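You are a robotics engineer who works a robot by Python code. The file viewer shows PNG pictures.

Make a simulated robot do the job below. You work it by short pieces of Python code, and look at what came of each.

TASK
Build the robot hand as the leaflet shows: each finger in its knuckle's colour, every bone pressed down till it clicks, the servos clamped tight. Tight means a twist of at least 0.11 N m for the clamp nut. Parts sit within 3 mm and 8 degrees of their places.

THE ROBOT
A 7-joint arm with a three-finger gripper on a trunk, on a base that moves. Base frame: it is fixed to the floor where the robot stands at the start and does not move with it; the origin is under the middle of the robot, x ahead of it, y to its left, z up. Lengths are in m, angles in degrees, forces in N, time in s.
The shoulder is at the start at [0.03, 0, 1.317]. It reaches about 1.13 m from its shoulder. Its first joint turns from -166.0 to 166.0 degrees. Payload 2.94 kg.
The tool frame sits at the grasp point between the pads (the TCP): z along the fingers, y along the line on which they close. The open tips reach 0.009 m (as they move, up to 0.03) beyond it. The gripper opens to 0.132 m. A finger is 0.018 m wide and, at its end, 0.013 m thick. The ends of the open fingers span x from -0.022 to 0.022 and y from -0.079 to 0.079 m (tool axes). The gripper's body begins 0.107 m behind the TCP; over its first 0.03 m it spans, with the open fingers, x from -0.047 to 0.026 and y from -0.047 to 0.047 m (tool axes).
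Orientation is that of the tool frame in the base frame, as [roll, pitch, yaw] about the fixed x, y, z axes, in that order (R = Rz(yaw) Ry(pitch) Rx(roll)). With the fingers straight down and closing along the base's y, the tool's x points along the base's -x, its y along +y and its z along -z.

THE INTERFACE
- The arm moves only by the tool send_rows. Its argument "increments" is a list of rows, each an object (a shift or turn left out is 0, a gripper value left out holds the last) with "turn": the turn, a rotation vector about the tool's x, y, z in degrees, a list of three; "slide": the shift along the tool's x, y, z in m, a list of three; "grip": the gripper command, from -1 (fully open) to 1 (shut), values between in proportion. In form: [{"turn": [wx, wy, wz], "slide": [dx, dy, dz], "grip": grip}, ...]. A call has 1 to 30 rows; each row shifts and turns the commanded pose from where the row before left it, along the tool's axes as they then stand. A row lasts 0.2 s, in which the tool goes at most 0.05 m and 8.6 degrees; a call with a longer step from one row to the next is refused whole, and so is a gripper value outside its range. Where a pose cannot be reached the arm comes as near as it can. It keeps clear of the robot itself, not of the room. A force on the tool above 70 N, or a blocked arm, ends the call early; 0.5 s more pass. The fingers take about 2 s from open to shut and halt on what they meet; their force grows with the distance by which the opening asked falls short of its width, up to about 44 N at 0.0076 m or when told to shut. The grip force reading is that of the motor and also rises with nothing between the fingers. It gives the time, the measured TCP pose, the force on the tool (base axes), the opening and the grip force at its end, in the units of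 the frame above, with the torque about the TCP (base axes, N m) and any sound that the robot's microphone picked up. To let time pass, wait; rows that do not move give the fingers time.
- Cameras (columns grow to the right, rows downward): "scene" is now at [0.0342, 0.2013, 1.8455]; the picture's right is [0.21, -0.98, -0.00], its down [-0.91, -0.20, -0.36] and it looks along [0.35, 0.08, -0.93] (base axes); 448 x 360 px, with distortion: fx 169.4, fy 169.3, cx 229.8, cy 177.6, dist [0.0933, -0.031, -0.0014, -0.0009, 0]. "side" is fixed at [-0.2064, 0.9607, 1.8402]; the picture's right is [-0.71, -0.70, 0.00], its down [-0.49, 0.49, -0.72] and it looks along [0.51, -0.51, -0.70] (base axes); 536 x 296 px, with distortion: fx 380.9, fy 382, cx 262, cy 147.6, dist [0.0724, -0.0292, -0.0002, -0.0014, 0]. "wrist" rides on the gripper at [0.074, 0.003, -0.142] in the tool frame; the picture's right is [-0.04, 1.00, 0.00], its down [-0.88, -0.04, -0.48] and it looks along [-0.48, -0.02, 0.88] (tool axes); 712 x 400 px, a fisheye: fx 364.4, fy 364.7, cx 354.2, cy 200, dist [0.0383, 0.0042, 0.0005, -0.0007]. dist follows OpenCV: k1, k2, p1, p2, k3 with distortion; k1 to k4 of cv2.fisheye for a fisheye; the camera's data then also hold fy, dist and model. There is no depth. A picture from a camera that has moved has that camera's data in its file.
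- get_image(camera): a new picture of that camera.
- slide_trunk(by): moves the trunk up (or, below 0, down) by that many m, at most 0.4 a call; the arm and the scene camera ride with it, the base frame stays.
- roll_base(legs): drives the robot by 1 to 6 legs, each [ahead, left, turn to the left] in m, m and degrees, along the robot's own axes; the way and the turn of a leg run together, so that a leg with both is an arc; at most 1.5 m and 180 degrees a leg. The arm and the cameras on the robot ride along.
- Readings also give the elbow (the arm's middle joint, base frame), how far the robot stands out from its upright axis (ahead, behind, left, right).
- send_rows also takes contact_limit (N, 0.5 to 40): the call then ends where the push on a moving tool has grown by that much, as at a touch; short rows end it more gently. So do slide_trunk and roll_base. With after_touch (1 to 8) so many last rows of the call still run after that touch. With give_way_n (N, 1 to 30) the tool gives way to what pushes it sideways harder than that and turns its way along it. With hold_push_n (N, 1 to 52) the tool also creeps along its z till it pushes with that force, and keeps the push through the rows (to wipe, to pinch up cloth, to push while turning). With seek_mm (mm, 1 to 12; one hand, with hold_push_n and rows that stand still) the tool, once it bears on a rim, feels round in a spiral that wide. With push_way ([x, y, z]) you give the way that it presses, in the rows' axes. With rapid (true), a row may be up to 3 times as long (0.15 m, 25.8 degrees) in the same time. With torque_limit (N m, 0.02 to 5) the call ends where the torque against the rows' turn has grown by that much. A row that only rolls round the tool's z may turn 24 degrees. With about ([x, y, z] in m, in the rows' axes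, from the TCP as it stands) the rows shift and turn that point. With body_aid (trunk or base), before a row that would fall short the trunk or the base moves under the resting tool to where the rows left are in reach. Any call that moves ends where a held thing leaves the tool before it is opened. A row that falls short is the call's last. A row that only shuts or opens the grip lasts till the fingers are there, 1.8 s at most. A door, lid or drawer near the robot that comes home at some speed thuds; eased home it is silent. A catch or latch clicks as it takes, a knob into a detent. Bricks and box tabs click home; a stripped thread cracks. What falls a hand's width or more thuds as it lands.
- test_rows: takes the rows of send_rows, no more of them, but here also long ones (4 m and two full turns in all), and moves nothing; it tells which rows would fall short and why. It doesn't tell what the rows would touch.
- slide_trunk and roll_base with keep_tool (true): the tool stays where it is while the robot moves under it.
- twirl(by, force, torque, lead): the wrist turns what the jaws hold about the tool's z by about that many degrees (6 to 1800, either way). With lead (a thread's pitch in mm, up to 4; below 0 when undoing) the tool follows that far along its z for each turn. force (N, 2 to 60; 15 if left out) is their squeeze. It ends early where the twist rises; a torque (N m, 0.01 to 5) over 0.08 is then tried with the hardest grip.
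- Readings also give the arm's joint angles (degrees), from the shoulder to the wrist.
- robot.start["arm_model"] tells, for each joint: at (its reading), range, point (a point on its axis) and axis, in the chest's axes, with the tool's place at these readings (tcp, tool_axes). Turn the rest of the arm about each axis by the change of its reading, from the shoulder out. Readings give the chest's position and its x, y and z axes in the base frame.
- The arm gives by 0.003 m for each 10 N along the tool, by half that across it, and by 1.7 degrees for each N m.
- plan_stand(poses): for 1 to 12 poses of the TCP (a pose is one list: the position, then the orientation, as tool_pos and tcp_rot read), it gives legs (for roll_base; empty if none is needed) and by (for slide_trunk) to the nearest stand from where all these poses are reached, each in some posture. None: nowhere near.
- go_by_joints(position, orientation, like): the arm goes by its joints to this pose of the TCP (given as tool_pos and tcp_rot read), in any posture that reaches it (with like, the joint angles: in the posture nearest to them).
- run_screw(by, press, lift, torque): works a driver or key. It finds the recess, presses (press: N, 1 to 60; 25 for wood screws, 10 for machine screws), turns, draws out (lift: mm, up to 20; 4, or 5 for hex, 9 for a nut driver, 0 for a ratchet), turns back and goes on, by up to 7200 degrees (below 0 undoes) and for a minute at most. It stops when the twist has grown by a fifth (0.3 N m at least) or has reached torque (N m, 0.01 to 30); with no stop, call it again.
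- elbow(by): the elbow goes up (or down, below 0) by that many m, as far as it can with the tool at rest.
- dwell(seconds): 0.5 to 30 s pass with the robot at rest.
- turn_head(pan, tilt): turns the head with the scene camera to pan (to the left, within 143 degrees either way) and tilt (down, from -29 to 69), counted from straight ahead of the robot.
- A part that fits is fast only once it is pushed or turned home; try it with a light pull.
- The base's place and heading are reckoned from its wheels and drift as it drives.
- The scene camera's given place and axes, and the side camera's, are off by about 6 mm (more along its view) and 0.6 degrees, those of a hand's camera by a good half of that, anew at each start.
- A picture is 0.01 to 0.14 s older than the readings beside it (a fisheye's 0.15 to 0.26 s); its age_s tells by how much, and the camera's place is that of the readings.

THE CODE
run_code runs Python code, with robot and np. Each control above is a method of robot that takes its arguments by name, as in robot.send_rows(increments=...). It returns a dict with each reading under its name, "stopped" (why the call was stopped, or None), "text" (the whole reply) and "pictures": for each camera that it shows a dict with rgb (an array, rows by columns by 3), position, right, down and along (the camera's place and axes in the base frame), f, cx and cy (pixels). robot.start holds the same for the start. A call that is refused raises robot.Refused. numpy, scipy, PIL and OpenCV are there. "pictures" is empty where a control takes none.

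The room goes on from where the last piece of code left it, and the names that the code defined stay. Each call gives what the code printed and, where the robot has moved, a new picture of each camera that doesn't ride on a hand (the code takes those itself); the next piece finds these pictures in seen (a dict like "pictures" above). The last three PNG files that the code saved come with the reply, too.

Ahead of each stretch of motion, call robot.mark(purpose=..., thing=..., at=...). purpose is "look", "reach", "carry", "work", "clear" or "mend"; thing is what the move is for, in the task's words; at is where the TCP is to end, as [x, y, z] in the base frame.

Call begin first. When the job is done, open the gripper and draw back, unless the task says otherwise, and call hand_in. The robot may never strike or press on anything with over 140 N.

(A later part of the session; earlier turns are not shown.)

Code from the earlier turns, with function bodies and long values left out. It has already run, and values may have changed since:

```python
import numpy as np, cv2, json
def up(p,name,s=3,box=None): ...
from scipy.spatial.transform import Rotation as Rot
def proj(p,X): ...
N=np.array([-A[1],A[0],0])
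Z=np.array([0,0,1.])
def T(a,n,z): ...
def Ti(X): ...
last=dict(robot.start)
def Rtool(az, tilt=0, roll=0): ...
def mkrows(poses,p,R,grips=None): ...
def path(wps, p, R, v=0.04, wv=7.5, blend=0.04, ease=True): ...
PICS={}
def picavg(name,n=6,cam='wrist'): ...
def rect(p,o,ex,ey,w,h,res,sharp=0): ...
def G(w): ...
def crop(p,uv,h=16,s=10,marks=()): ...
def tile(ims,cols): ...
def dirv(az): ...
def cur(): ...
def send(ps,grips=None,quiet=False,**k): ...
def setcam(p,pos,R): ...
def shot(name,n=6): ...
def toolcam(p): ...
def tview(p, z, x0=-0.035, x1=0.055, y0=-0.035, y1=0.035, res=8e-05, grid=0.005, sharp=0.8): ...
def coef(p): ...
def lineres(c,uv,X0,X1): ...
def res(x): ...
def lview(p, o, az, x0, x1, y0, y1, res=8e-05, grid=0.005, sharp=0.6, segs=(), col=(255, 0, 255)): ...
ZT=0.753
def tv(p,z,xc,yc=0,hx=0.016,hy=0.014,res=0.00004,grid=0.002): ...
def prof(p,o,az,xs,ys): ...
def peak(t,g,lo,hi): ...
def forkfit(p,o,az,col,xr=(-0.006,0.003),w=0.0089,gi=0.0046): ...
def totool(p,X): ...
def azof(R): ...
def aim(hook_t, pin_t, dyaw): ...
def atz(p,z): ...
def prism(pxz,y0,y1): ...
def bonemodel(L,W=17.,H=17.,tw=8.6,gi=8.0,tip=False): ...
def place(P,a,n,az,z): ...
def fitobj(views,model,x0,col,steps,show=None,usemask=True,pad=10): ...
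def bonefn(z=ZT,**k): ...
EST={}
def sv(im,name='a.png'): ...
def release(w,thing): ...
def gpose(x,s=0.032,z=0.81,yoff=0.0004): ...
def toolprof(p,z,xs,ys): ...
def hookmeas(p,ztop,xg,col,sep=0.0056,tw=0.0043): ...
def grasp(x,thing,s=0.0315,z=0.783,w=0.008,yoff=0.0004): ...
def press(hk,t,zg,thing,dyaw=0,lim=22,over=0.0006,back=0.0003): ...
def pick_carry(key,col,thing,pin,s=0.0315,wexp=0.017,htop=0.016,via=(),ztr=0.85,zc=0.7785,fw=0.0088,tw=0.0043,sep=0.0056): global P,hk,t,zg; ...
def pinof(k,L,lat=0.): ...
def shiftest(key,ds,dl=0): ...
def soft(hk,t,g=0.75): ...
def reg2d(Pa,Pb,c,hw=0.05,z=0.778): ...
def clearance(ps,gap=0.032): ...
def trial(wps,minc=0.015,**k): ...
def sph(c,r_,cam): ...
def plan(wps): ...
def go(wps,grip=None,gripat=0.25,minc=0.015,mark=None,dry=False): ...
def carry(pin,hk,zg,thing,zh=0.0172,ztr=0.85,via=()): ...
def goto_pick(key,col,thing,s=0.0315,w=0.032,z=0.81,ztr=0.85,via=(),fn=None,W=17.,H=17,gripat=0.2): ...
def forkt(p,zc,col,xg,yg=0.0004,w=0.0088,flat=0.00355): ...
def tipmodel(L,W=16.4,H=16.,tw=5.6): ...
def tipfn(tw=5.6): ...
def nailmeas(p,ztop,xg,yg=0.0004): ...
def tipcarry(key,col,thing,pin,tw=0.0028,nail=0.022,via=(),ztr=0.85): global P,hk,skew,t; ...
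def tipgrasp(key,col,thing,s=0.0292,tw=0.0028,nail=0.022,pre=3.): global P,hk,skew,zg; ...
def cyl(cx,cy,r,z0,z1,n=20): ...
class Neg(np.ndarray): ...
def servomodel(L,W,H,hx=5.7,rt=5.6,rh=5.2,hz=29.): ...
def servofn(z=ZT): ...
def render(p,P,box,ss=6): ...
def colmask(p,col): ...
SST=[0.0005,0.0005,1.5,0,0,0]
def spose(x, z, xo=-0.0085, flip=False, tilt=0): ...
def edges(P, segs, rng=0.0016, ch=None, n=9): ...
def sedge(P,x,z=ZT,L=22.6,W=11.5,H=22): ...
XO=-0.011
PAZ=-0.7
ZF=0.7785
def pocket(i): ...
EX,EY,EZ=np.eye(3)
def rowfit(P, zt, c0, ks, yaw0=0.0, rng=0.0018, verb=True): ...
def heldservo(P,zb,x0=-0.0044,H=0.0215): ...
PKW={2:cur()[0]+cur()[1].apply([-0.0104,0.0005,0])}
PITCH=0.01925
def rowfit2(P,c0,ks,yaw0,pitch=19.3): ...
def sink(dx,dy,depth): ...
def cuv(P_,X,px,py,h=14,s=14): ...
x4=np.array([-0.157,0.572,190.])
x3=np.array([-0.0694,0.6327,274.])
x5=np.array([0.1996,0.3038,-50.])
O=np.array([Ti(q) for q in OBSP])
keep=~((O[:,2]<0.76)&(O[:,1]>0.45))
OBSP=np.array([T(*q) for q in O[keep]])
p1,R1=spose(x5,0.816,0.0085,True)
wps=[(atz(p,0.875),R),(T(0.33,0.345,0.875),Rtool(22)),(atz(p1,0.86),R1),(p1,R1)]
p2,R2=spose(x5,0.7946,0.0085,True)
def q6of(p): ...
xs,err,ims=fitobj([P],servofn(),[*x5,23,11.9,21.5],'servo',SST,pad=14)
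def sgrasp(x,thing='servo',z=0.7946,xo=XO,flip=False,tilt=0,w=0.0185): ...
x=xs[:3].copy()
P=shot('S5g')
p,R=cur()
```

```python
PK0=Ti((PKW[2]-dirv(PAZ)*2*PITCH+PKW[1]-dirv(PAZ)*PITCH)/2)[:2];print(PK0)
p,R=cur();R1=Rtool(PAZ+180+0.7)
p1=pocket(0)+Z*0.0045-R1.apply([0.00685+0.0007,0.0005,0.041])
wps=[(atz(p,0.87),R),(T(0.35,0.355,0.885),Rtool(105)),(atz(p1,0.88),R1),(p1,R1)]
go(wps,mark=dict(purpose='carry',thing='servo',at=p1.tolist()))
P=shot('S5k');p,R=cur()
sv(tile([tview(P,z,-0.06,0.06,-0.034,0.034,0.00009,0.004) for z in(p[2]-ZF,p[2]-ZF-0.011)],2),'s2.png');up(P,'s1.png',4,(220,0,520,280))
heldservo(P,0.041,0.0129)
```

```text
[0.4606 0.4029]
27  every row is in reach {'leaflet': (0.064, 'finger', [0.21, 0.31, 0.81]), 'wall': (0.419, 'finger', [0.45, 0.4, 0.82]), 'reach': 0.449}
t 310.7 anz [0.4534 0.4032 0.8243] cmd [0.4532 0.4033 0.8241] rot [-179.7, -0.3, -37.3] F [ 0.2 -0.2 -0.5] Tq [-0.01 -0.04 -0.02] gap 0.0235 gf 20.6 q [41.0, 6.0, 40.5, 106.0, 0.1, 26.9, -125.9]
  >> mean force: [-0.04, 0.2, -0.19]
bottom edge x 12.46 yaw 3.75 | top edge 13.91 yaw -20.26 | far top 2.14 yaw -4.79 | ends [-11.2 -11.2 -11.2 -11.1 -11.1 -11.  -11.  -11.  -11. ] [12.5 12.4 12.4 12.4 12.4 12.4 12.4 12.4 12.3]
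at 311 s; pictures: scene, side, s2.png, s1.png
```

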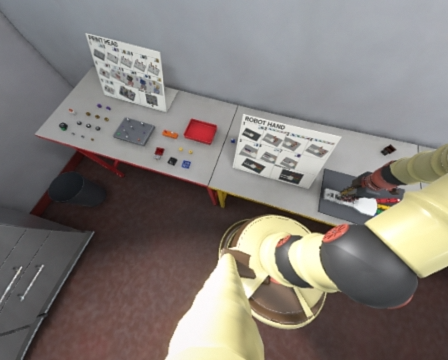

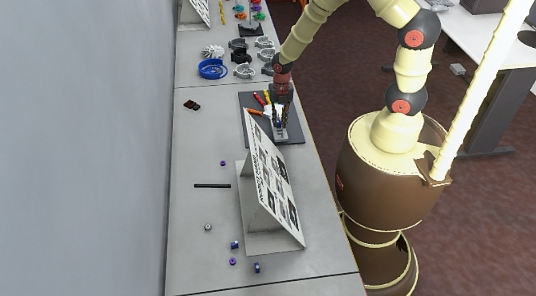

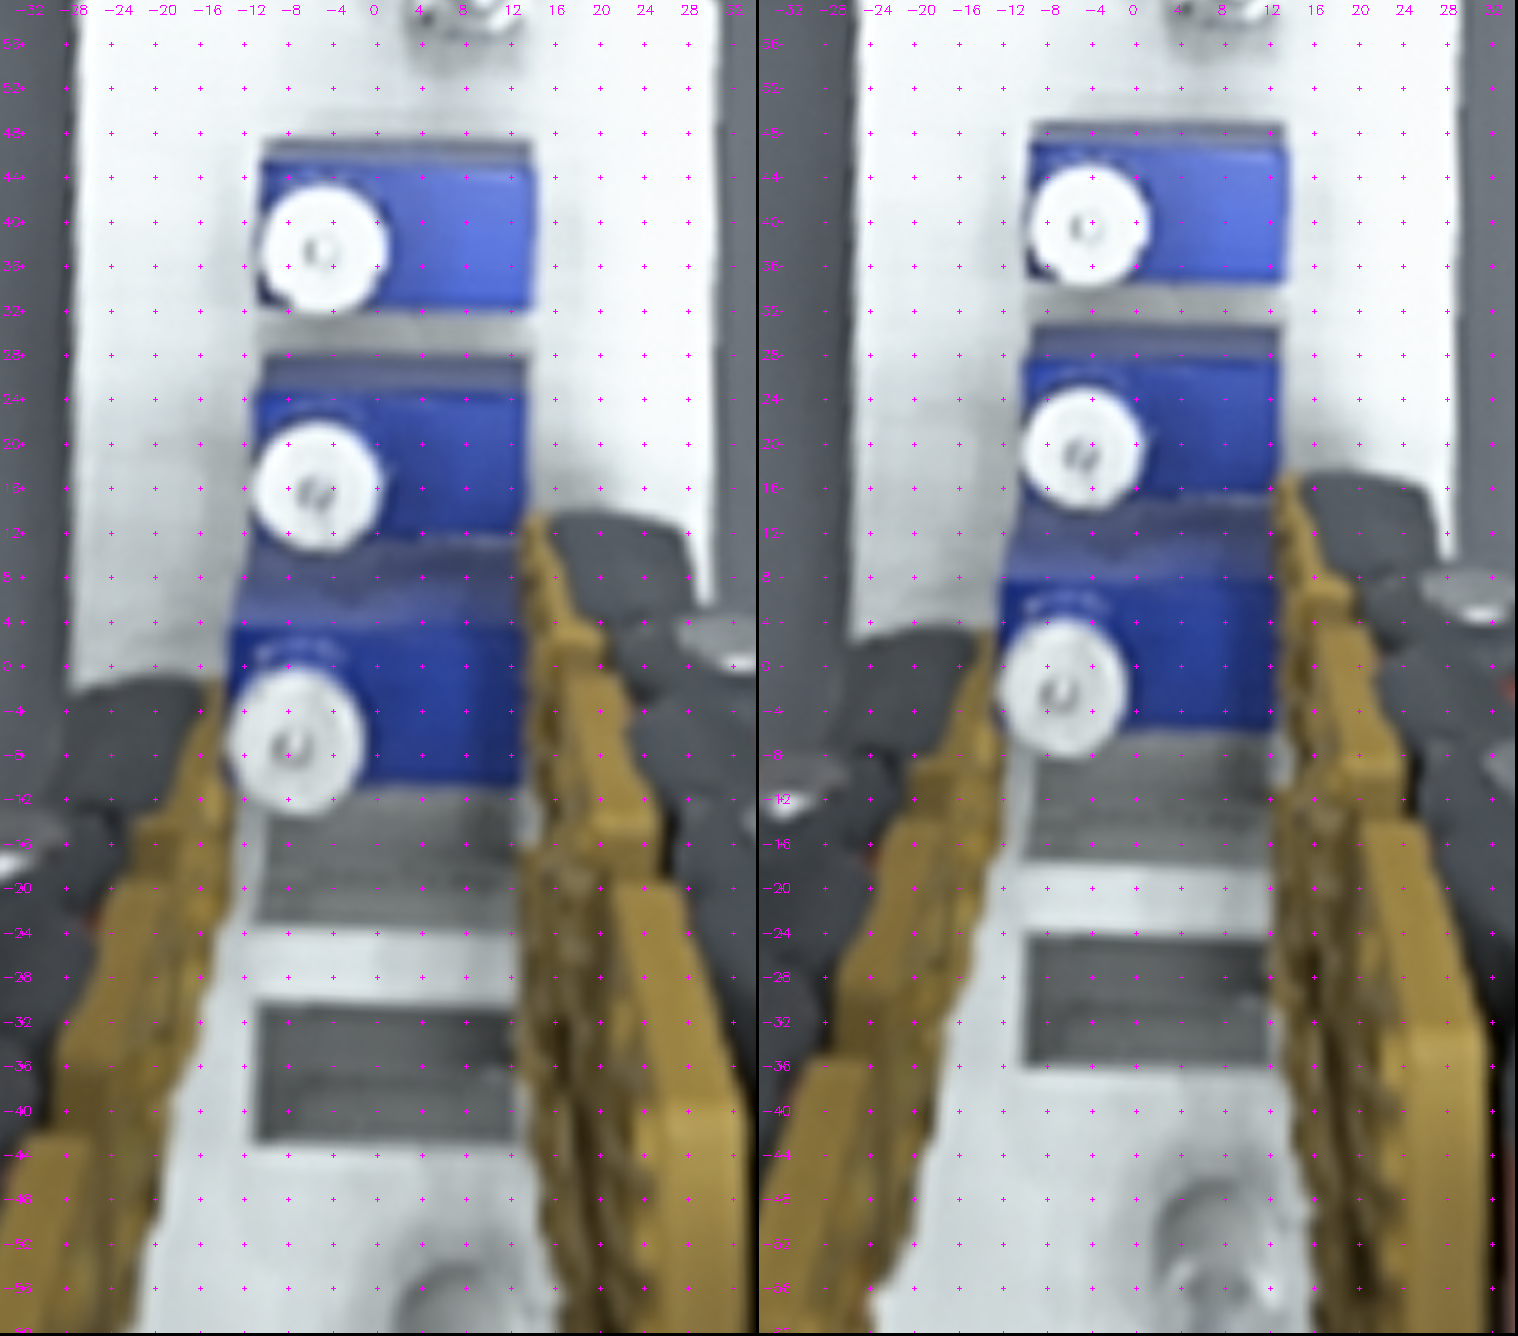

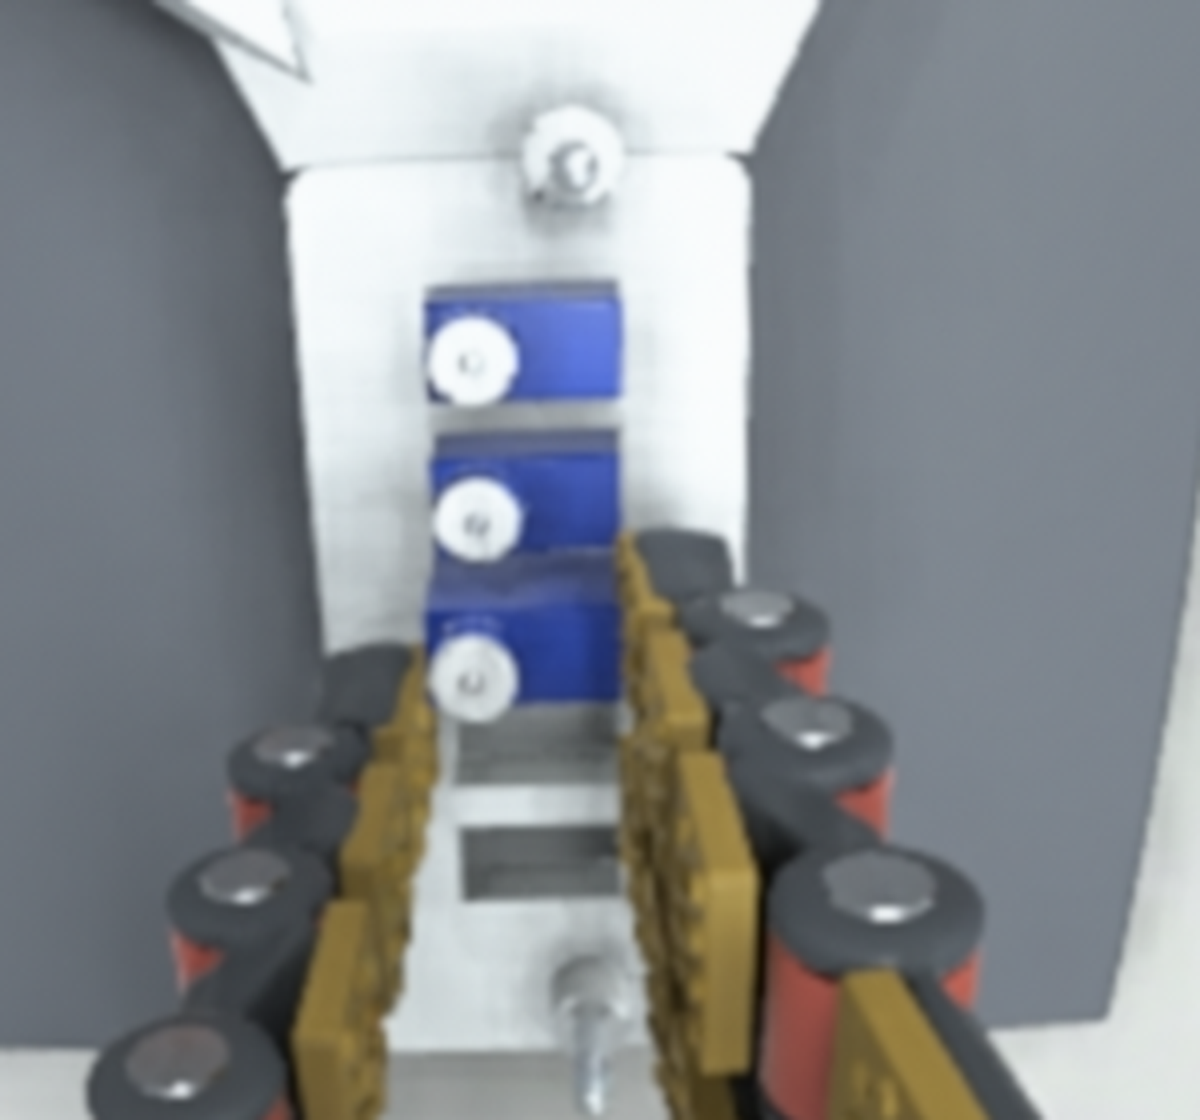

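```python
def rowfit3(Q,zt,c0,yaw0,xe,ye,side=None,w=0.0129,l=0.0235,pitch=0.0193,rng=0.002):
    # Q: camera in a level frame at the TCP; xe: (k,+1 near/-1 far) rim edges, ye: (k,+-1) end edges; pitch, w, l are held and the depth is fitted
    c=np.array(c0,float);yaw=np.radians(yaw0);C=Q['position']
    for it in range(4):
        u=np.array([np.cos(yaw),np.sin(yaw),0]);v=np.array([-np.sin(yaw),np.cos(yaw),0]);o=np.array([c[0],c[1],zt]);Aq=[];b=[];tag=[]
        for k,sg in xe:
            m=o+u*(pitch*k+sg*w/2);ys=np.linspace(-0.008,0.008,9);e=edges(Q,[(m+v*ys[0],m+v*ys[-1],u,sg)],rng)[0]
            for y_,d in zip(ys,e): Aq.append([1,0,-y_,-((m-C)@u)/(zt-C[2])]);b.append(d)
            tag.append(('x',k,sg,round(np.median(e)*1e3,2)))
        for k,sg in ye:
            m=o+u*pitch*k+sg*v*l/2;xs_=np.linspace(-0.004,0.004,9);e=edges(Q,[(m+u*xs_[0],m+u*xs_[-1],v,sg)],rng)[0]
            for x_,d in zip(xs_,e): Aq.append([0,1,x_+pitch*k,-((m-C)@v)/(zt-C[2])]);b.append(d)
            tag.append(('y',k,sg,round(np.median(e)*1e3,2)))
        if side:
            hw,x0,x1,sgs=side
            for sg in sgs:
                xs_=np.linspace(x0,x1,15);m=o+sg*v*hw;e=edges(Q,[(m+u*x0,m+u*x1,v,-sg)],rng)[0]
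                for x_,d in zip(xs_,e): Aq.append([0,1,x_,-((m-C)@v)/(zt-C[2])]);b.append(d)
                tag.append(('s',sg,round(np.median(e)*1e3,2)))
        Aq=np.array(Aq);b=np.array(b);s=np.linalg.solve(Aq.T@Aq+np.diag([1e-9,1e-9,1e-12,0.02]),Aq.T@b)
        c+=(s[0]*u+s[1]*v)[:2];yaw+=s[2];zt+=s[3]
    print('pocket',(c*1e3).round(2),'yaw %.2f z %.1f rms %.2f'%(np.degrees(yaw),zt*1e3,1e3*np.std(b-Aq@s)),[tuple(float(x) if not isinstance(x,str) else x for x in t) for t in tag])
    return c,np.degrees(yaw),zt
Q=toolcam(P)
xe=[(2,1),(1,1),(-1,-1),(-2,1),(-2,-1)]
rowfit3(Q,p[2]-ZF,(0.0022,0.0012),0.7,xe,[(-2,-1)])
for hw in(0.0285,0.029): rowfit3(Q,p[2]-ZF,(0.0022,0.0012),0.7,xe,[(-2,-1)],(hw,0.02,0.048,(1,-1)))
# calibrate the forearm's half width on the earlier picture
Q2=toolcam(PICS['S2k'])
for hw in(0.0285,): rowfit3(Q2,0.0445,(-0.0135,0.0016),1.7,[(1,1),(2,1),(2,-1),(3,1),(3,-1)],[(2,1),(2,-1),(3,1),(3,-1)],(hw,0.035,0.08,(1,-1)))
rowfit3(Q2,0.0445,(-0.0135,0.0016),1.7,[(1,1),(2,1),(2,-1),(3,1),(3,-1)],[(2,1),(2,-1),(3,1),(3,-1)])
sv(tv(P,0.041-0.0215,0.006,0,0.016,0.016,0.00004),'s1.png')
```

```text
pocket [2.78 1.45] yaw 0.98 z 44.1 rms 0.14 [('x', 2.0, 1.0, -0.02), ('x', 1.0, 1.0, 0.11), ('x', -1.0, -1.0, 0.03), ('x', -2.0, 1.0, -0.16), ('x', -2.0, -1.0, 0.07), ('y', -2.0, -1.0, -0.01)]
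pocket [2.78 1.22] yaw 0.64 z 44.1 rms 0.13 [('x', 2.0, 1.0, -0.05), ('x', 1.0, 1.0, 0.09), ('x', -1.0, -1.0, 0.04), ('x', -2.0, 1.0, -0.15), ('x', -2.0, -1.0, 0.05), ('y', -2.0, -1.0, 0.0), ('s', 1.0, -0.04), ('s', -1.0, 0.07)]
pocket [2.5  1.19] yaw 0.68 z 44.8 rms 0.26 [('x', 2.0, 1.0, 0.15), ('x', 1.0, 1.0, 0.21), ('x', -1.0, -1.0, -0.03), ('x', -2.0, 1.0, -0.24), ('x', -2.0, -1.0, -0.09), ('y', -2.0, -1.0, -0.01), ('s', 1.0, -0.42), ('s', -1.0, 0.46)]
pocket [-13.06   1.65] yaw 1.78 z 43.9 rms 0.14 [('x', 1.0, 1.0, 0.01), ('x', 2.0, 1.0, 0.03), ('x', 2.0, -1.0, 0.04), ('x', 3.0, 1.0, -0.1), ('x', 3.0, -1.0, 0.02), ('y', 2.0, 1.0, -0.12), ('y', 2.0, -1.0, 0.04), ('y', 3.0, 1.0, -0.1), ('y', 3.0, -1.0, 0.06), ('s', 1.0, 0.17), ('s', -1.0, -0.06)]
pocket [-13.25   1.64] yaw 1.74 z 44.7 rms 0.12 [('x', 1.0, 1.0, -0.07), ('x', 2.0, 1.0, 0.04), ('x', 2.0, -1.0, -0.01), ('x', 3.0, 1.0, -0.0), ('x', 3.0, -1.0, 0.05), ('y', 2.0, 1.0, -0.04), ('y', 2.0, -1.0, 0.02), ('y', 3.0, 1.0, -0.03), ('y', 3.0, -1.0, 0.07)]
at 311 s; pictures: s1.png
```

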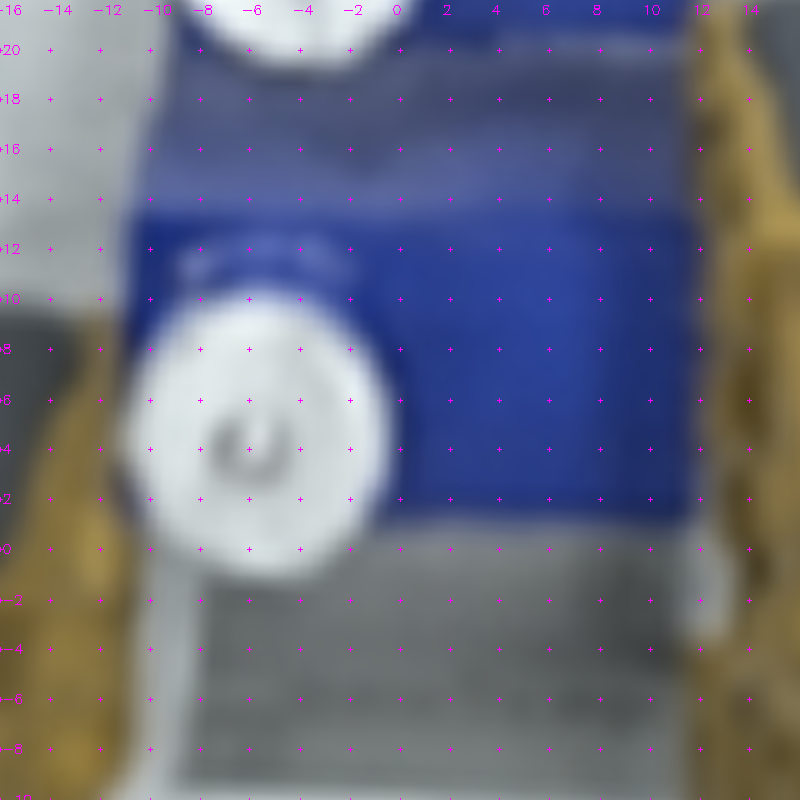

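```python
p,R=cur()
p1=p+R.apply([-0.0039,0.00035,0.0018])
robot.mark(purpose='carry',thing='servo',at=(p1-Z*0.012).tolist())
send([(p+R.apply([-0.0039,0.00035,0.0008]),R),(p1,R),(p1,R)])
P=shot('S5k2');p,R=cur();Q=toolcam(P)
c,yw,zt=rowfit3(Q,p[2]-ZF-0.001,(0.0068,0.0005),0.7,xe,[(-2,-1)],(0.0286,0.02,0.048,(1,-1)))
sv(tview(P,0.041,-0.04,0.04,-0.024,0.024,0.00006,0.002),'s2.png');heldservo(P,0.041,0.0129)
```

```text
t 311.3 anz [0.4481 0.4017 0.8223] cmd [0.449  0.4027 0.8223] rot [-179.8, -0.3, -36.7] F [ 1.   0.2 -1.4] Tq [0.04 0.   0.  ] gap 0.0235 gf 21.2 q [40.8, 5.9, 40.7, 106.3, 0.2, 26.6, -126.3]
pocket [7.02 0.81] yaw 0.84 z 44.1 rms 0.43 [('x', 2.0, 1.0, 0.18), ('x', 1.0, 1.0, 0.49), ('x', -1.0, -1.0, 0.0), ('x', -2.0, 1.0, -0.06), ('x', -2.0, -1.0, -0.07), ('y', -2.0, -1.0, 0.06), ('s', 1.0, -0.05), ('s', -1.0, -0.05)]
bottom edge x 13.20 yaw -5.08 | top edge 13.86 yaw -19.82 | far top 0.07 yaw 20.06 | ends [-11.1 -11.1 -11.1 -11.1 -11.1 -11.  -11.  -10.9 -10.9] [12.5 12.5 12.5 12.5 12.5 12.5 12.5 12.5 12.5]
at 311 s; pictures: scene, side, s2.png
```

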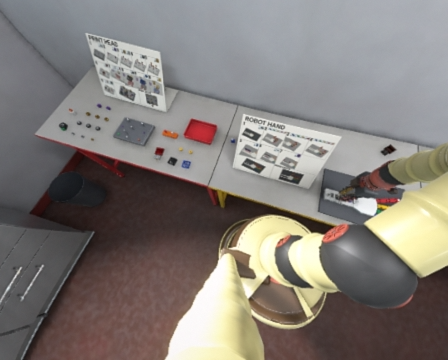

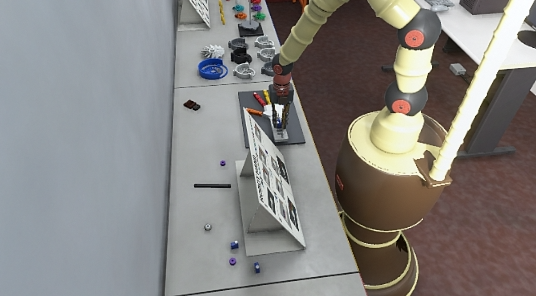

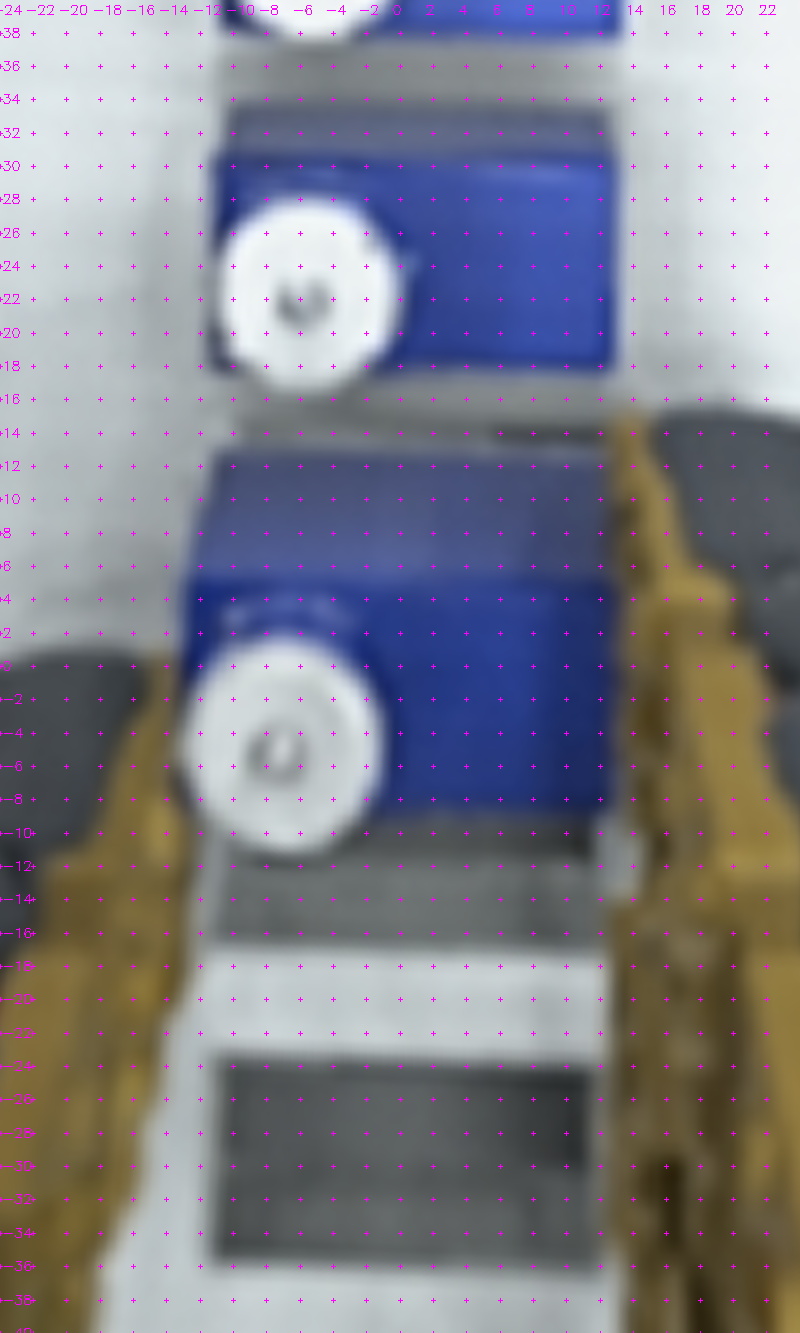

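```python
r=sink(0.0002,0.0001,0.0132)
P=shot('S5q');p,R=cur();Q=toolcam(P)
c,yw,zt=rowfit3(Q,p[2]-ZF-0.001,(0.0068,0.0005),0.7,xe,[(-2,-1)],(0.0286,0.025,0.048,(1,-1)))
up(P,'s1.png',4,(220,0,520,280))
```

```text
t 313.9 anz [0.4484 0.4025 0.8104] cmd [0.4492 0.4026 0.8104] rot [-179.8, -0.3, -36.7] F [ 0.3 -0.1  0. ] Tq [ 0.    0.   -0.02] gap 0.0235 gf 20.4 q [40.7, 7.0, 41.5, 105.8, 0.1, 25.2, -126.1]
  >> stopped in row 10: the force on the tool changed by as much as was asked; the commanded pose now lies on the row's line, as far along as the tool got
pocket [7.75 0.56] yaw 1.24 z 30.4 rms 0.17 [('x', 2.0, 1.0, -0.01), ('x', 1.0, 1.0, 0.16), ('x', -1.0, -1.0, 0.06), ('x', -2.0, 1.0, -0.28), ('x', -2.0, -1.0, 0.14), ('y', -2.0, -1.0, 0.02), ('s', 1.0, -0.09), ('s', -1.0, 0.06)]
at 314 s; pictures: scene, side, s1.png
```

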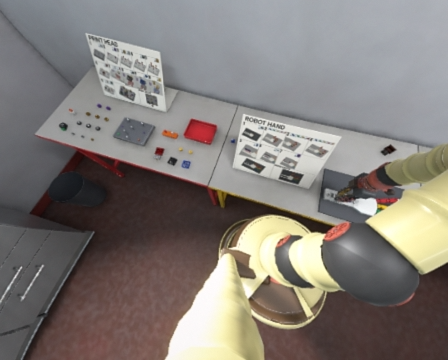

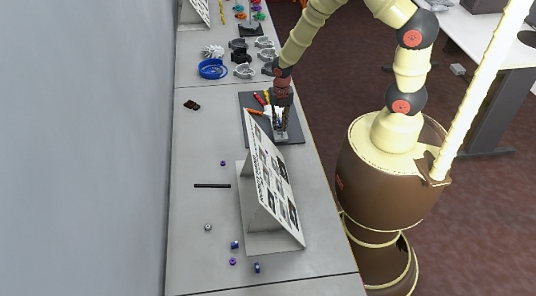

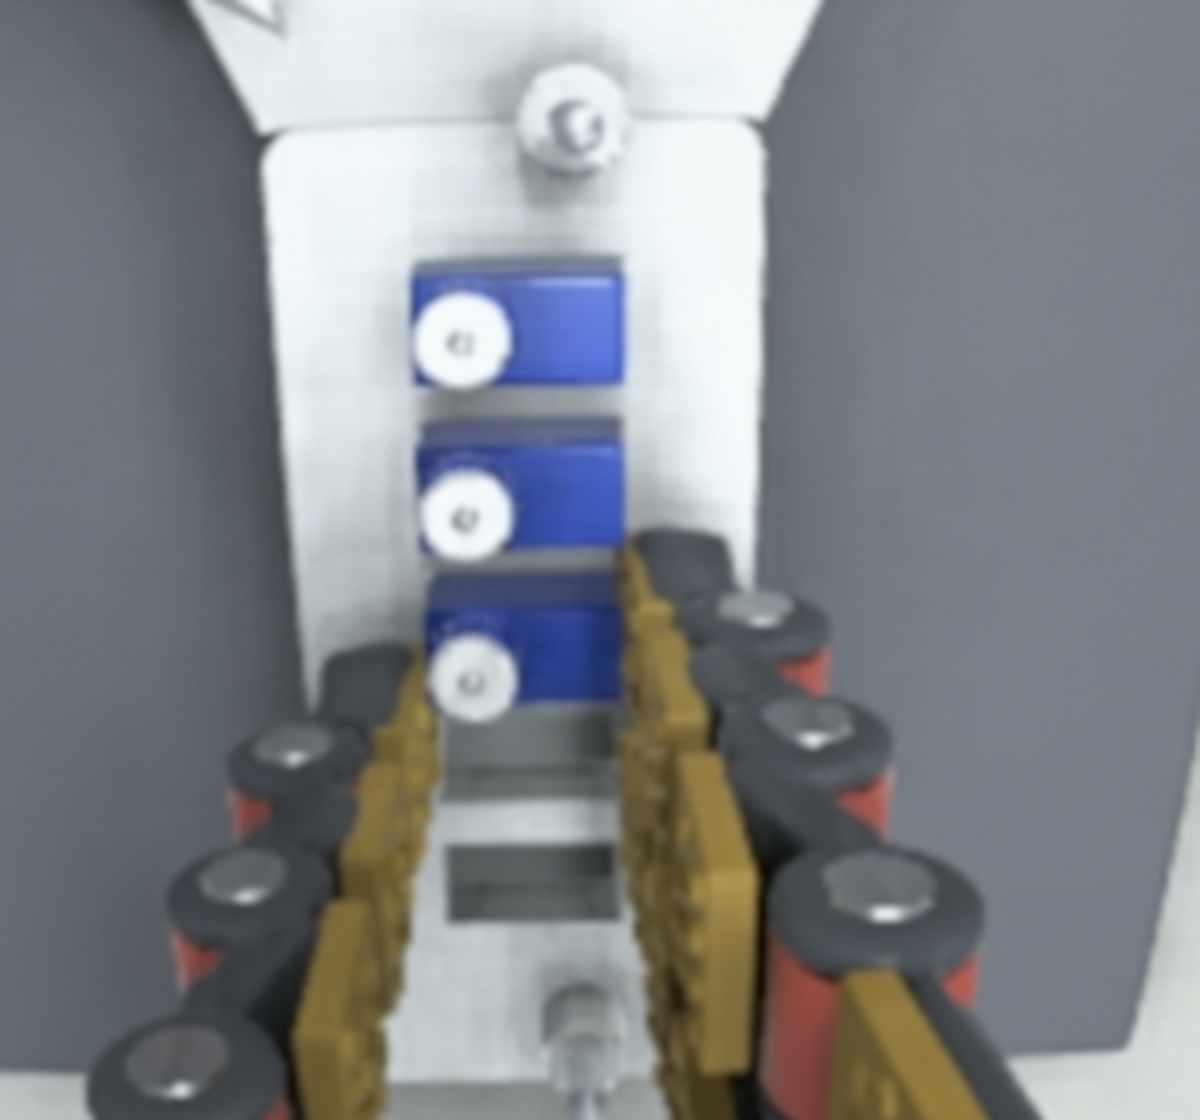

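```python
p,R=cur();PKW[0]=p+R.apply([0.0075,0.0006,0]);print(Ti(PKW[0]))
x4=np.array([-0.1545,0.572,191.])
p1,R1=spose(x4,0.817,0.0085,True,7);zt_=R1.apply([0,0,1.]);p1=p1-zt_*0.0+N*0.003
wps=[(atz(p,0.875),R),(T(0.44,0.67,0.88),Rtool(195)),(T(0.15,0.725,0.87),Rtool(232)),(T(-0.15,0.68,0.87),Rtool(276,7)),(p1-zt_*0.035+N*0.012,R1),(p1,R1)]
go(wps,dry=True)
print(clearance([(p1,R1)],0.036),Ti(p1))
```

```text
[0.4567 0.402  0.8104]
30  every row is in reach {'leaflet': (0.009, 'hand', [-0.15, 0.57, 0.82]), 'wall': (0.056, 'cam', [0.07, 0.71, 0.87]), 'reach': 0.744}
{'leaflet': (0.009, 'hand', [-0.15, 0.57, 0.82]), 'wall': (0.18, 'cam', [-0.15, 0.57, 0.82]), 'reach': 0.663} [-0.1539  0.5698  0.8178]
at 314 s; pictures: scene, side
```

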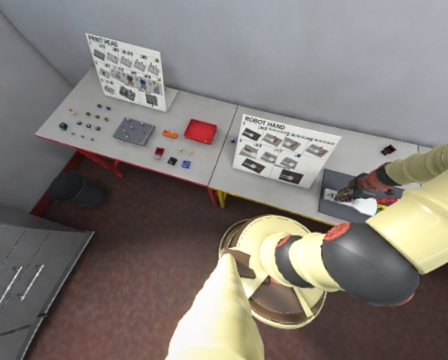

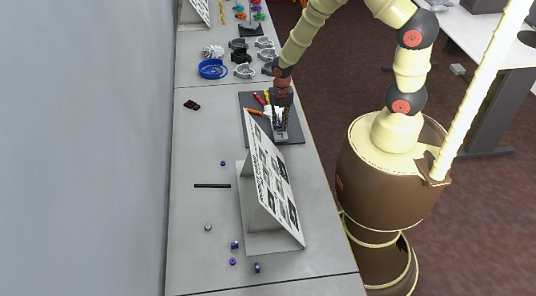

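```python
pd=picavg('side_c',6,'side');p,R=cur()
marks=[]
for z in np.arange(-0.11,-0.31,-0.02):
    for y in(-0.05,0,0.05): marks.append((proj(pd,p+R.apply([0,y,z]))[0],(255,0,255) if y else (0,255,0)))
uv=proj(pd,p+R.apply([0,0,-0.17]))[0]
sv(crop(pd,uv,40,14,marks),'s1.png')
```

```text
at 314 s; pictures: s1.png
```

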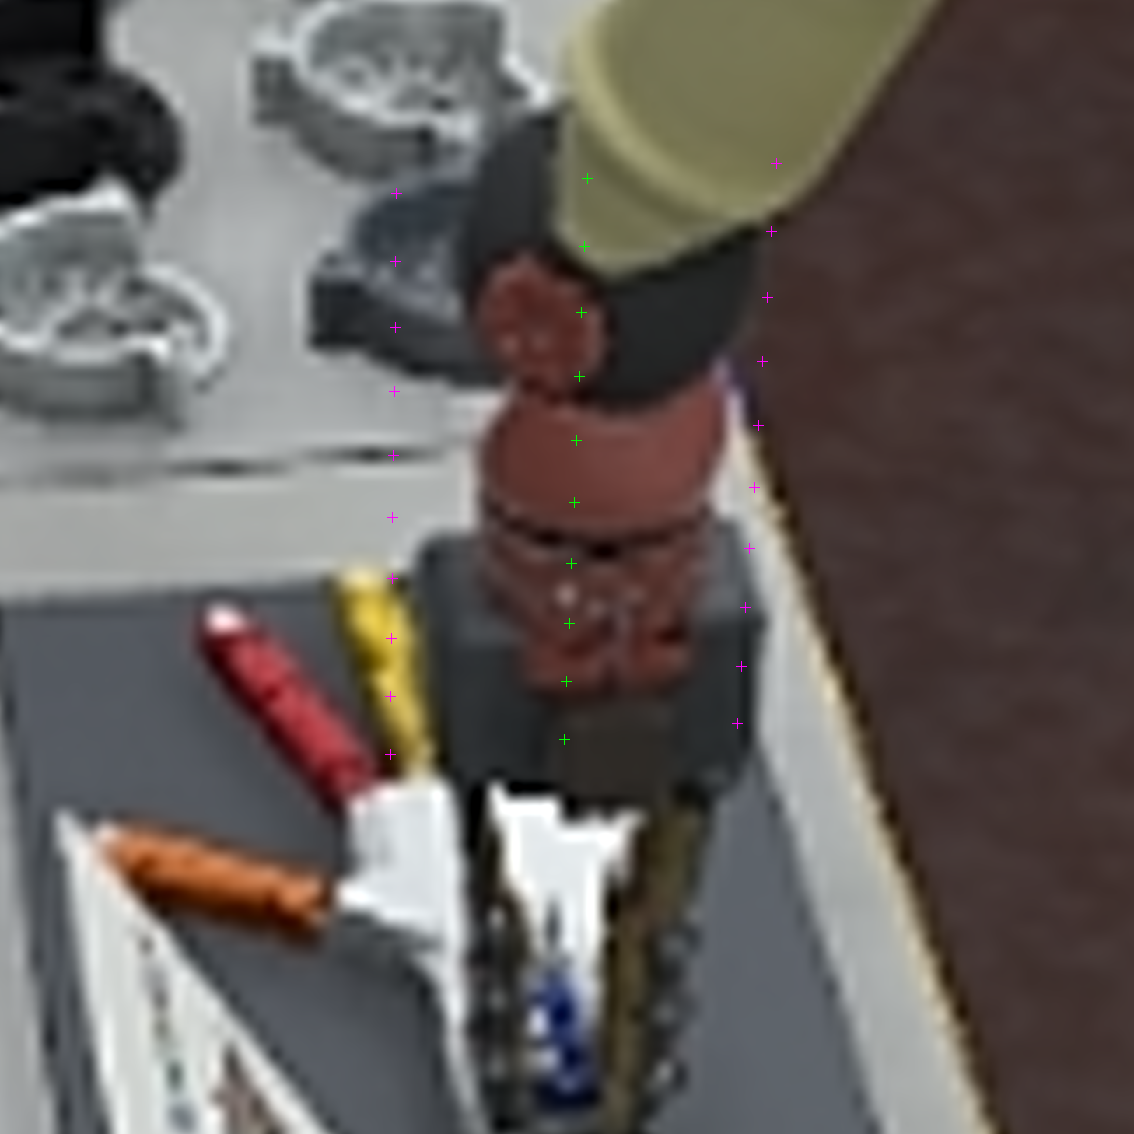

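```python
release(0.029,'servo')
go(wps,grip=G(0.036),gripat=0.3,minc=0.005,mark=dict(purpose='reach',thing='servo',at=p1.tolist()))
P=shot('S4h');up(P,'s1.png',2.5)
xs,err,ims=fitobj([P],servofn(),[*x4,23,11.9,21.5],'servo',SST,pad=14);print(xs,err);sv(ims[0],'s2.png')
for o in sedge(P,xs,ZT,23,11.9,21.5): print((o*1e3).round(2))
```

```text
30  every row is in reach {'leaflet': (0.009, 'hand', [-0.15, 0.57, 0.82]), 'wall': (0.056, 'cam', [0.07, 0.71, 0.87]), 'reach': 0.744}
t 321.4 anz [-0.1548  0.572   0.8161] cmd [-0.1541  0.5704  0.8174] rot [179.8, 7.2, 63.8] F [-0.3  0.   0.9] Tq [ 0.   -0.02  0.  ] gap 0.0361 gf 0.0 q [-27.1, 33.0, 28.4, 74.1, 3.2, 51.0, -161.0]
  >> mean force: [-0.14, -0.11, -0.19]
[ -0.1528   0.5733 185.8194  23.      11.9     21.5   ] 0.062061861207012764
[-0.04 -0.11 -0.32 -0.41 -0.42 -0.62 -0.48 -0.18 -0.17]
[-0.01 -0.02 -0.01  0.01 -0.06 -0.05 -0.17 -0.22 -0.25]
[-0.15 -0.19 -0.15 -0.12 -0.01 -0.18 -0.15  0.13  0.2 ]
[ 0.02  0.09  0.19  0.25  0.26 -0.13 -0.25 -0.14 -0.06]
[-0.05 -0.09 -0.15 -0.13 -0.27 -0.32 -0.28 -0.29 -0.32]
[0.24 0.21 0.17 0.13 0.09 0.12 0.36 0.48 0.49]
at 321 s; pictures: scene, side, s1.png, s2.png
```

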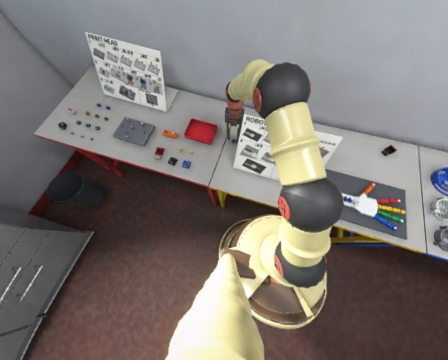

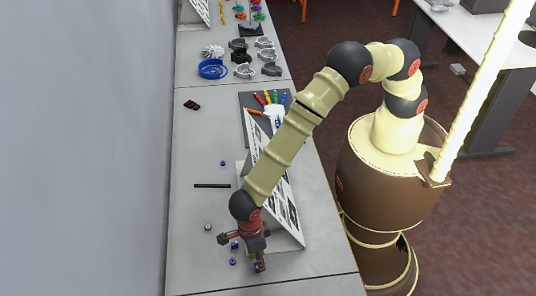

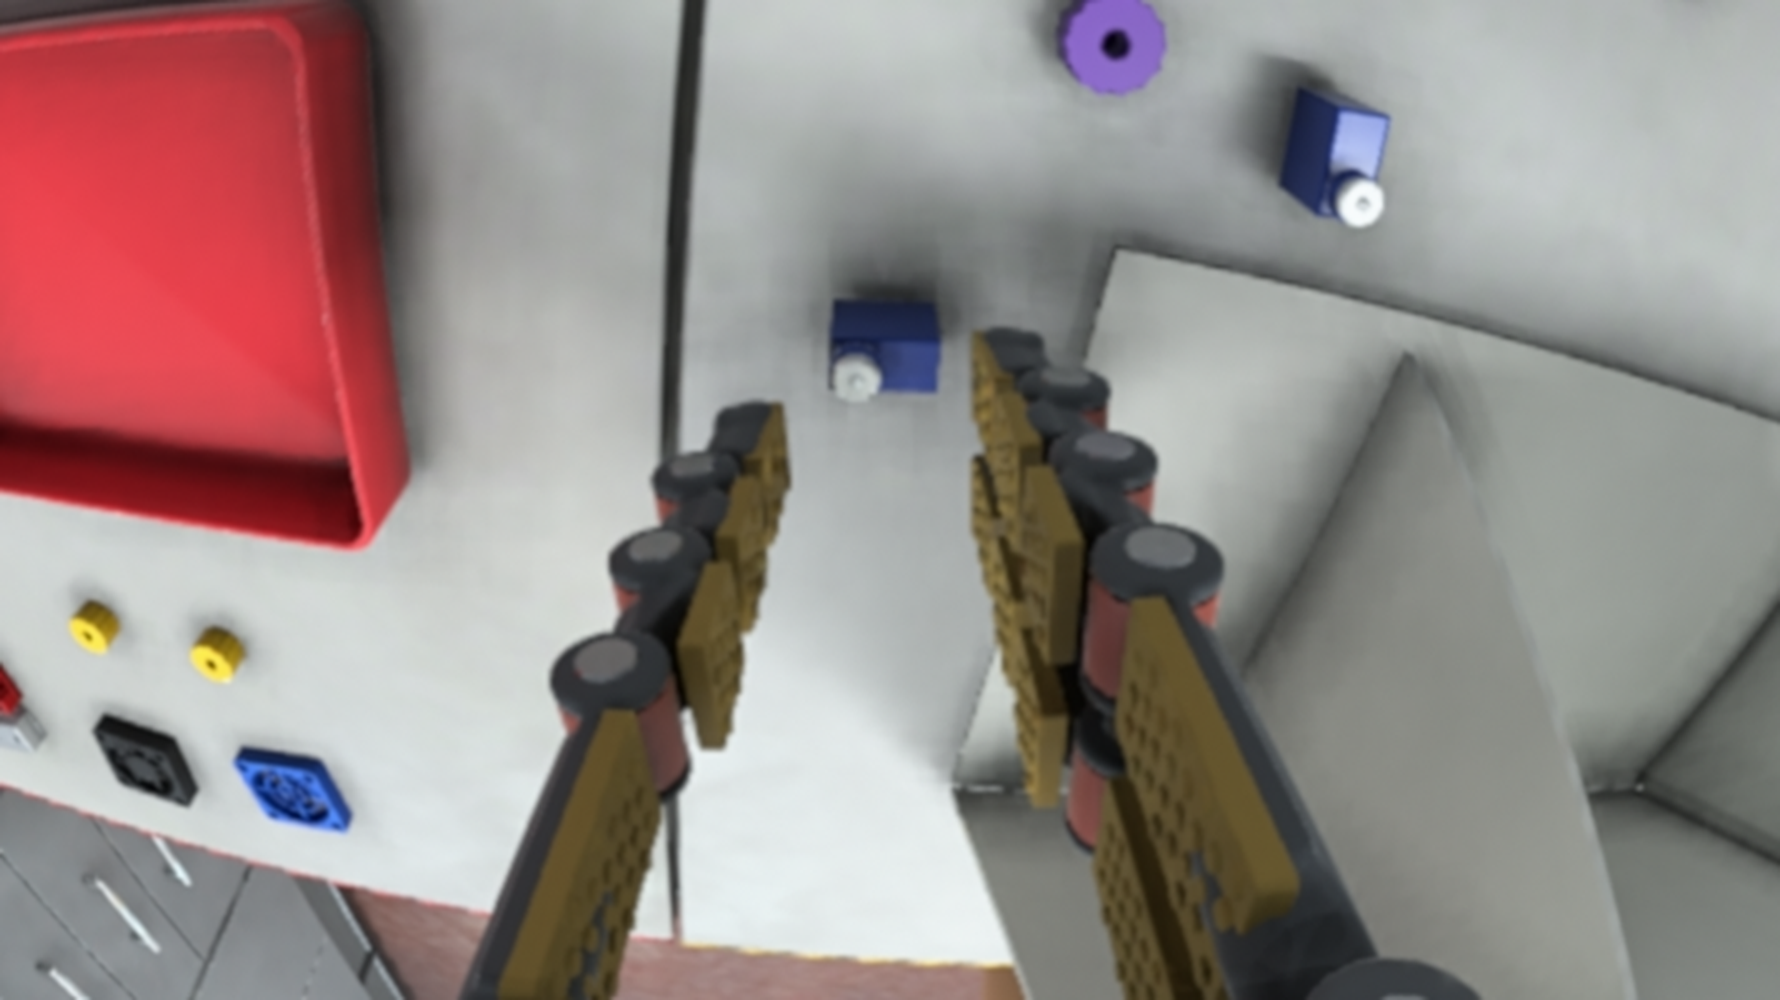

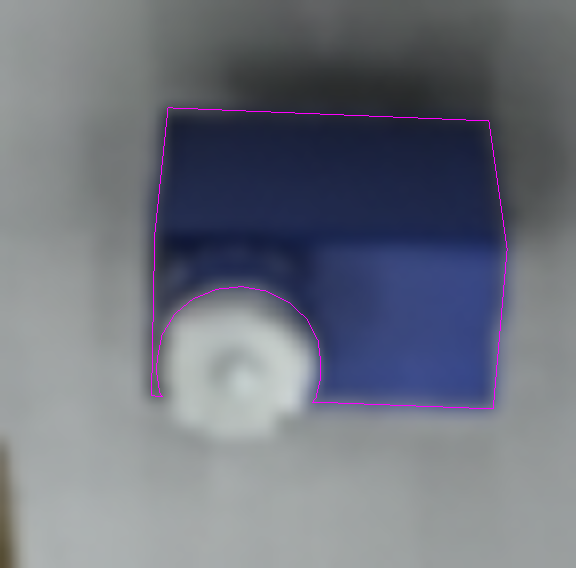

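```python
x=np.array([xs[0],xs[1]-0.0002,186.4]);EST['S4'][:3]=x
sgrasp(x,xo=0.0083,flip=True,tilt=7)
P=shot('S4g');p,R=cur()
def levelcam(P,tilt): return setcam(dict(P),np.zeros(3),Rot.from_euler('y',-tilt,degrees=True))
def qview(Q,z,x0,x1,y0,y1,res=0.00006,grid=0.002,sharp=0.8):
    im=rect(Q,np.array([x1,y0,z]),np.array([0,1.,0]),np.array([-1.,0,0]),y1-y0,x1-x0,res,sharp).copy()
    for x in np.arange(np.ceil(x0/grid)*grid,x1,grid):
        r=int((x1-x)/res);cv2.putText(im,'%d'%round(x*1e3),(2,r+4),0,0.45,(255,0,255),1)
        for y in np.arange(np.ceil(y0/grid)*grid,y1,grid): cv2.drawMarker(im,(int((y-y0)/res),r),(255,0,255),cv2.MARKER_CROSS,5,1)
    for y in np.arange(np.ceil(y0/grid)*grid,y1,grid): cv2.putText(im,'%d'%round(y*1e3),(int((y-y0)/res)-8,14),0,0.45,(255,0,255),1)
    return im
Q=levelcam(P,7);zb=p[2]-ZT;print(zb,Q['position'])
sv(tile([qview(Q,z,-0.015,0.03,-0.022,0.022) for z in (zb,zb-0.0215)],2),'s2.png')
def bottomedge(Q,zb,x0):
    ys=np.linspace(-0.008,0.008,9);e=x0+edges(Q,[(np.array([x0,ys[0],zb]),np.array([x0,ys[-1],zb]),EX,1)],0.002,[0.5,0.5,0])[0];k=np.polyfit(ys,e,1)
    L=edges(Q,[(np.array([k[1],-0.011,zb-0.001]),np.array([k[1],-0.011,zb-0.006]),EY,-1),(np.array([k[1],0.012,zb-0.001]),np.array([k[1],0.012,zb-0.006]),EY,1)],0.002,[1,0,-0.5])
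    print('bottom edge x %.2f yaw %.2f | ends'%(k[1]*1e3,-np.degrees(k[0])),(L[0]*1e3-11).round(1),(L[1]*1e3+12).round(1))
    return k[1],-np.degrees(k[0])
bottomedge(Q,zb,0.011)
```

```text
t 324.1 anz [-0.1527  0.5691  0.7947] cmd [-0.1526  0.5683  0.7952] rot [-179.8, 7.2, 59.5] F [ 0.1 -0.4  0.3] Tq [0.02 0.01 0.03] gap 0.023 gf 20.5 q [-26.7, 33.9, 29.5, 74.3, 4.3, 48.5, -158.0]
  >> mean force: [0.12, 0.25, 0.15]
0.042234932387941404 [ 0.0903  0.0045 -0.1298]
bottom edge x 11.89 yaw -1.00 | ends [-10.9 -10.9 -10.9 -10.9 -11.  -11.1 -11.2 -11.2 -11.2] [12.2 12.1 12.1 12.1 12.1 12.1 12.1 12.  11.9]
at 324 s; pictures: scene, side, s2.png
```

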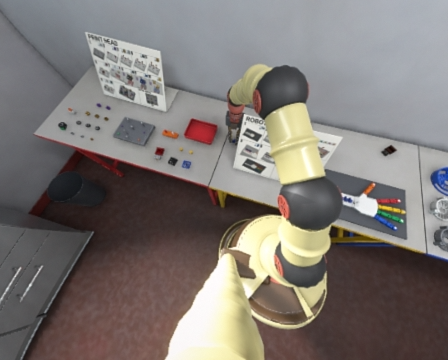

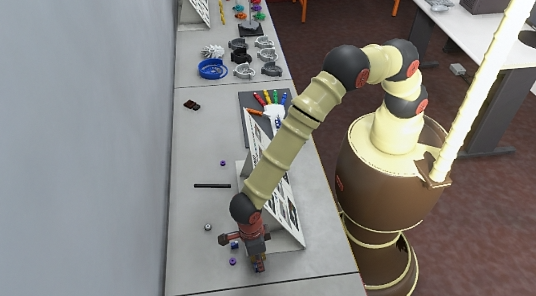

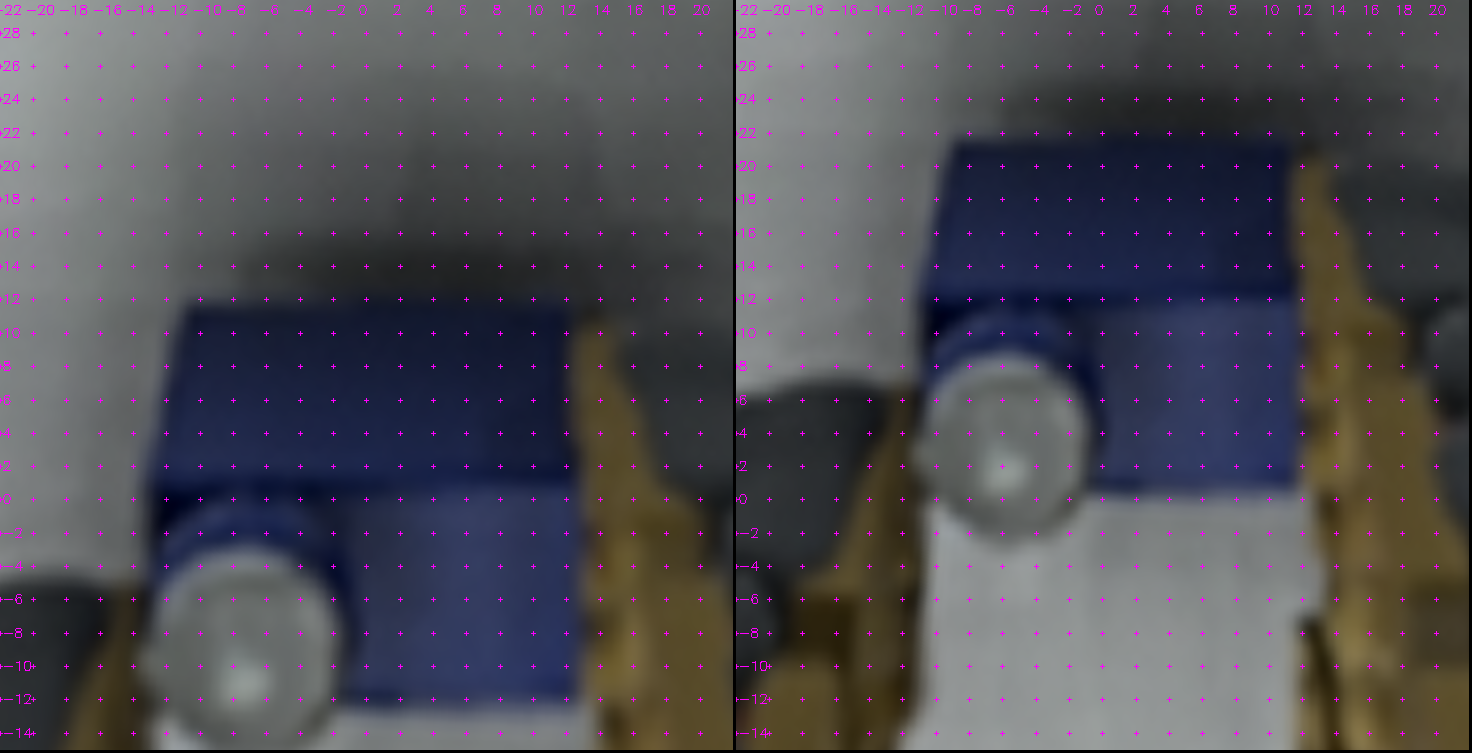

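```python
p,R=cur();az1=PAZ+180-1.0;R1=Rtool(az1,7)
tgt=atz(PKW[0],ZF)-dirv(PAZ)*0.0193
p1=tgt+Z*0.0042-Rtool(az1).apply([0.00595+0.0007,0.0005,0.042])
zt_=R.apply([0,0,1.])
wps=[(p-zt_*0.055+N*0.012,R),(T(-0.14,0.68,0.875),Rtool(272,7)),(T(0.15,0.725,0.875),Rtool(232,7)),(T(0.44,0.67,0.885),Rtool(195,7)),(atz(p1,0.88),R1),(p1,R1)]
go(wps,minc=0.005,mark=dict(purpose='carry',thing='servo',at=p1.tolist()))
P=shot('S4k');p,R=cur();Q=levelcam(P,7)
sv(tile([qview(Q,z,-0.06,0.075,-0.034,0.034,0.0001,0.004) for z in(p[2]-ZF,0.042)],2),'s2.png');up(P,'s1.png',4,(220,0,520,280))
bottomedge(Q,0.042,0.012)
```

```text
30  every row is in reach {'leaflet': (0.01, 'hand', [-0.15, 0.57, 0.81]), 'wall': (0.045, 'cam', [0.13, 0.72, 0.88]), 'reach': 0.736}
t 330.9 anz [0.4314 0.4023 0.8243] cmd [0.4309 0.4027 0.8246] rot [-179.9, 7.1, -38.9] F [-0.7 -0.3  0.2] Tq [-0.   -0.01 -0.03] gap 0.023 gf 20.9 q [42.5, 6.2, 41.1, 104.6, 10.9, 32.4, -135.2]
  >> mean force: [0.13, -0.01, -0.26]
bottom edge x 13.23 yaw 1.17 | ends [-11.2 -11.1 -11.  -11.  -10.9 -10.8 -10.7 -10.7 -10.7] [10.9 11.  11.8 11.9 11.9 12.  11.9 11.9 11.9]
at 331 s; pictures: scene, side, s2.png, s1.png
```

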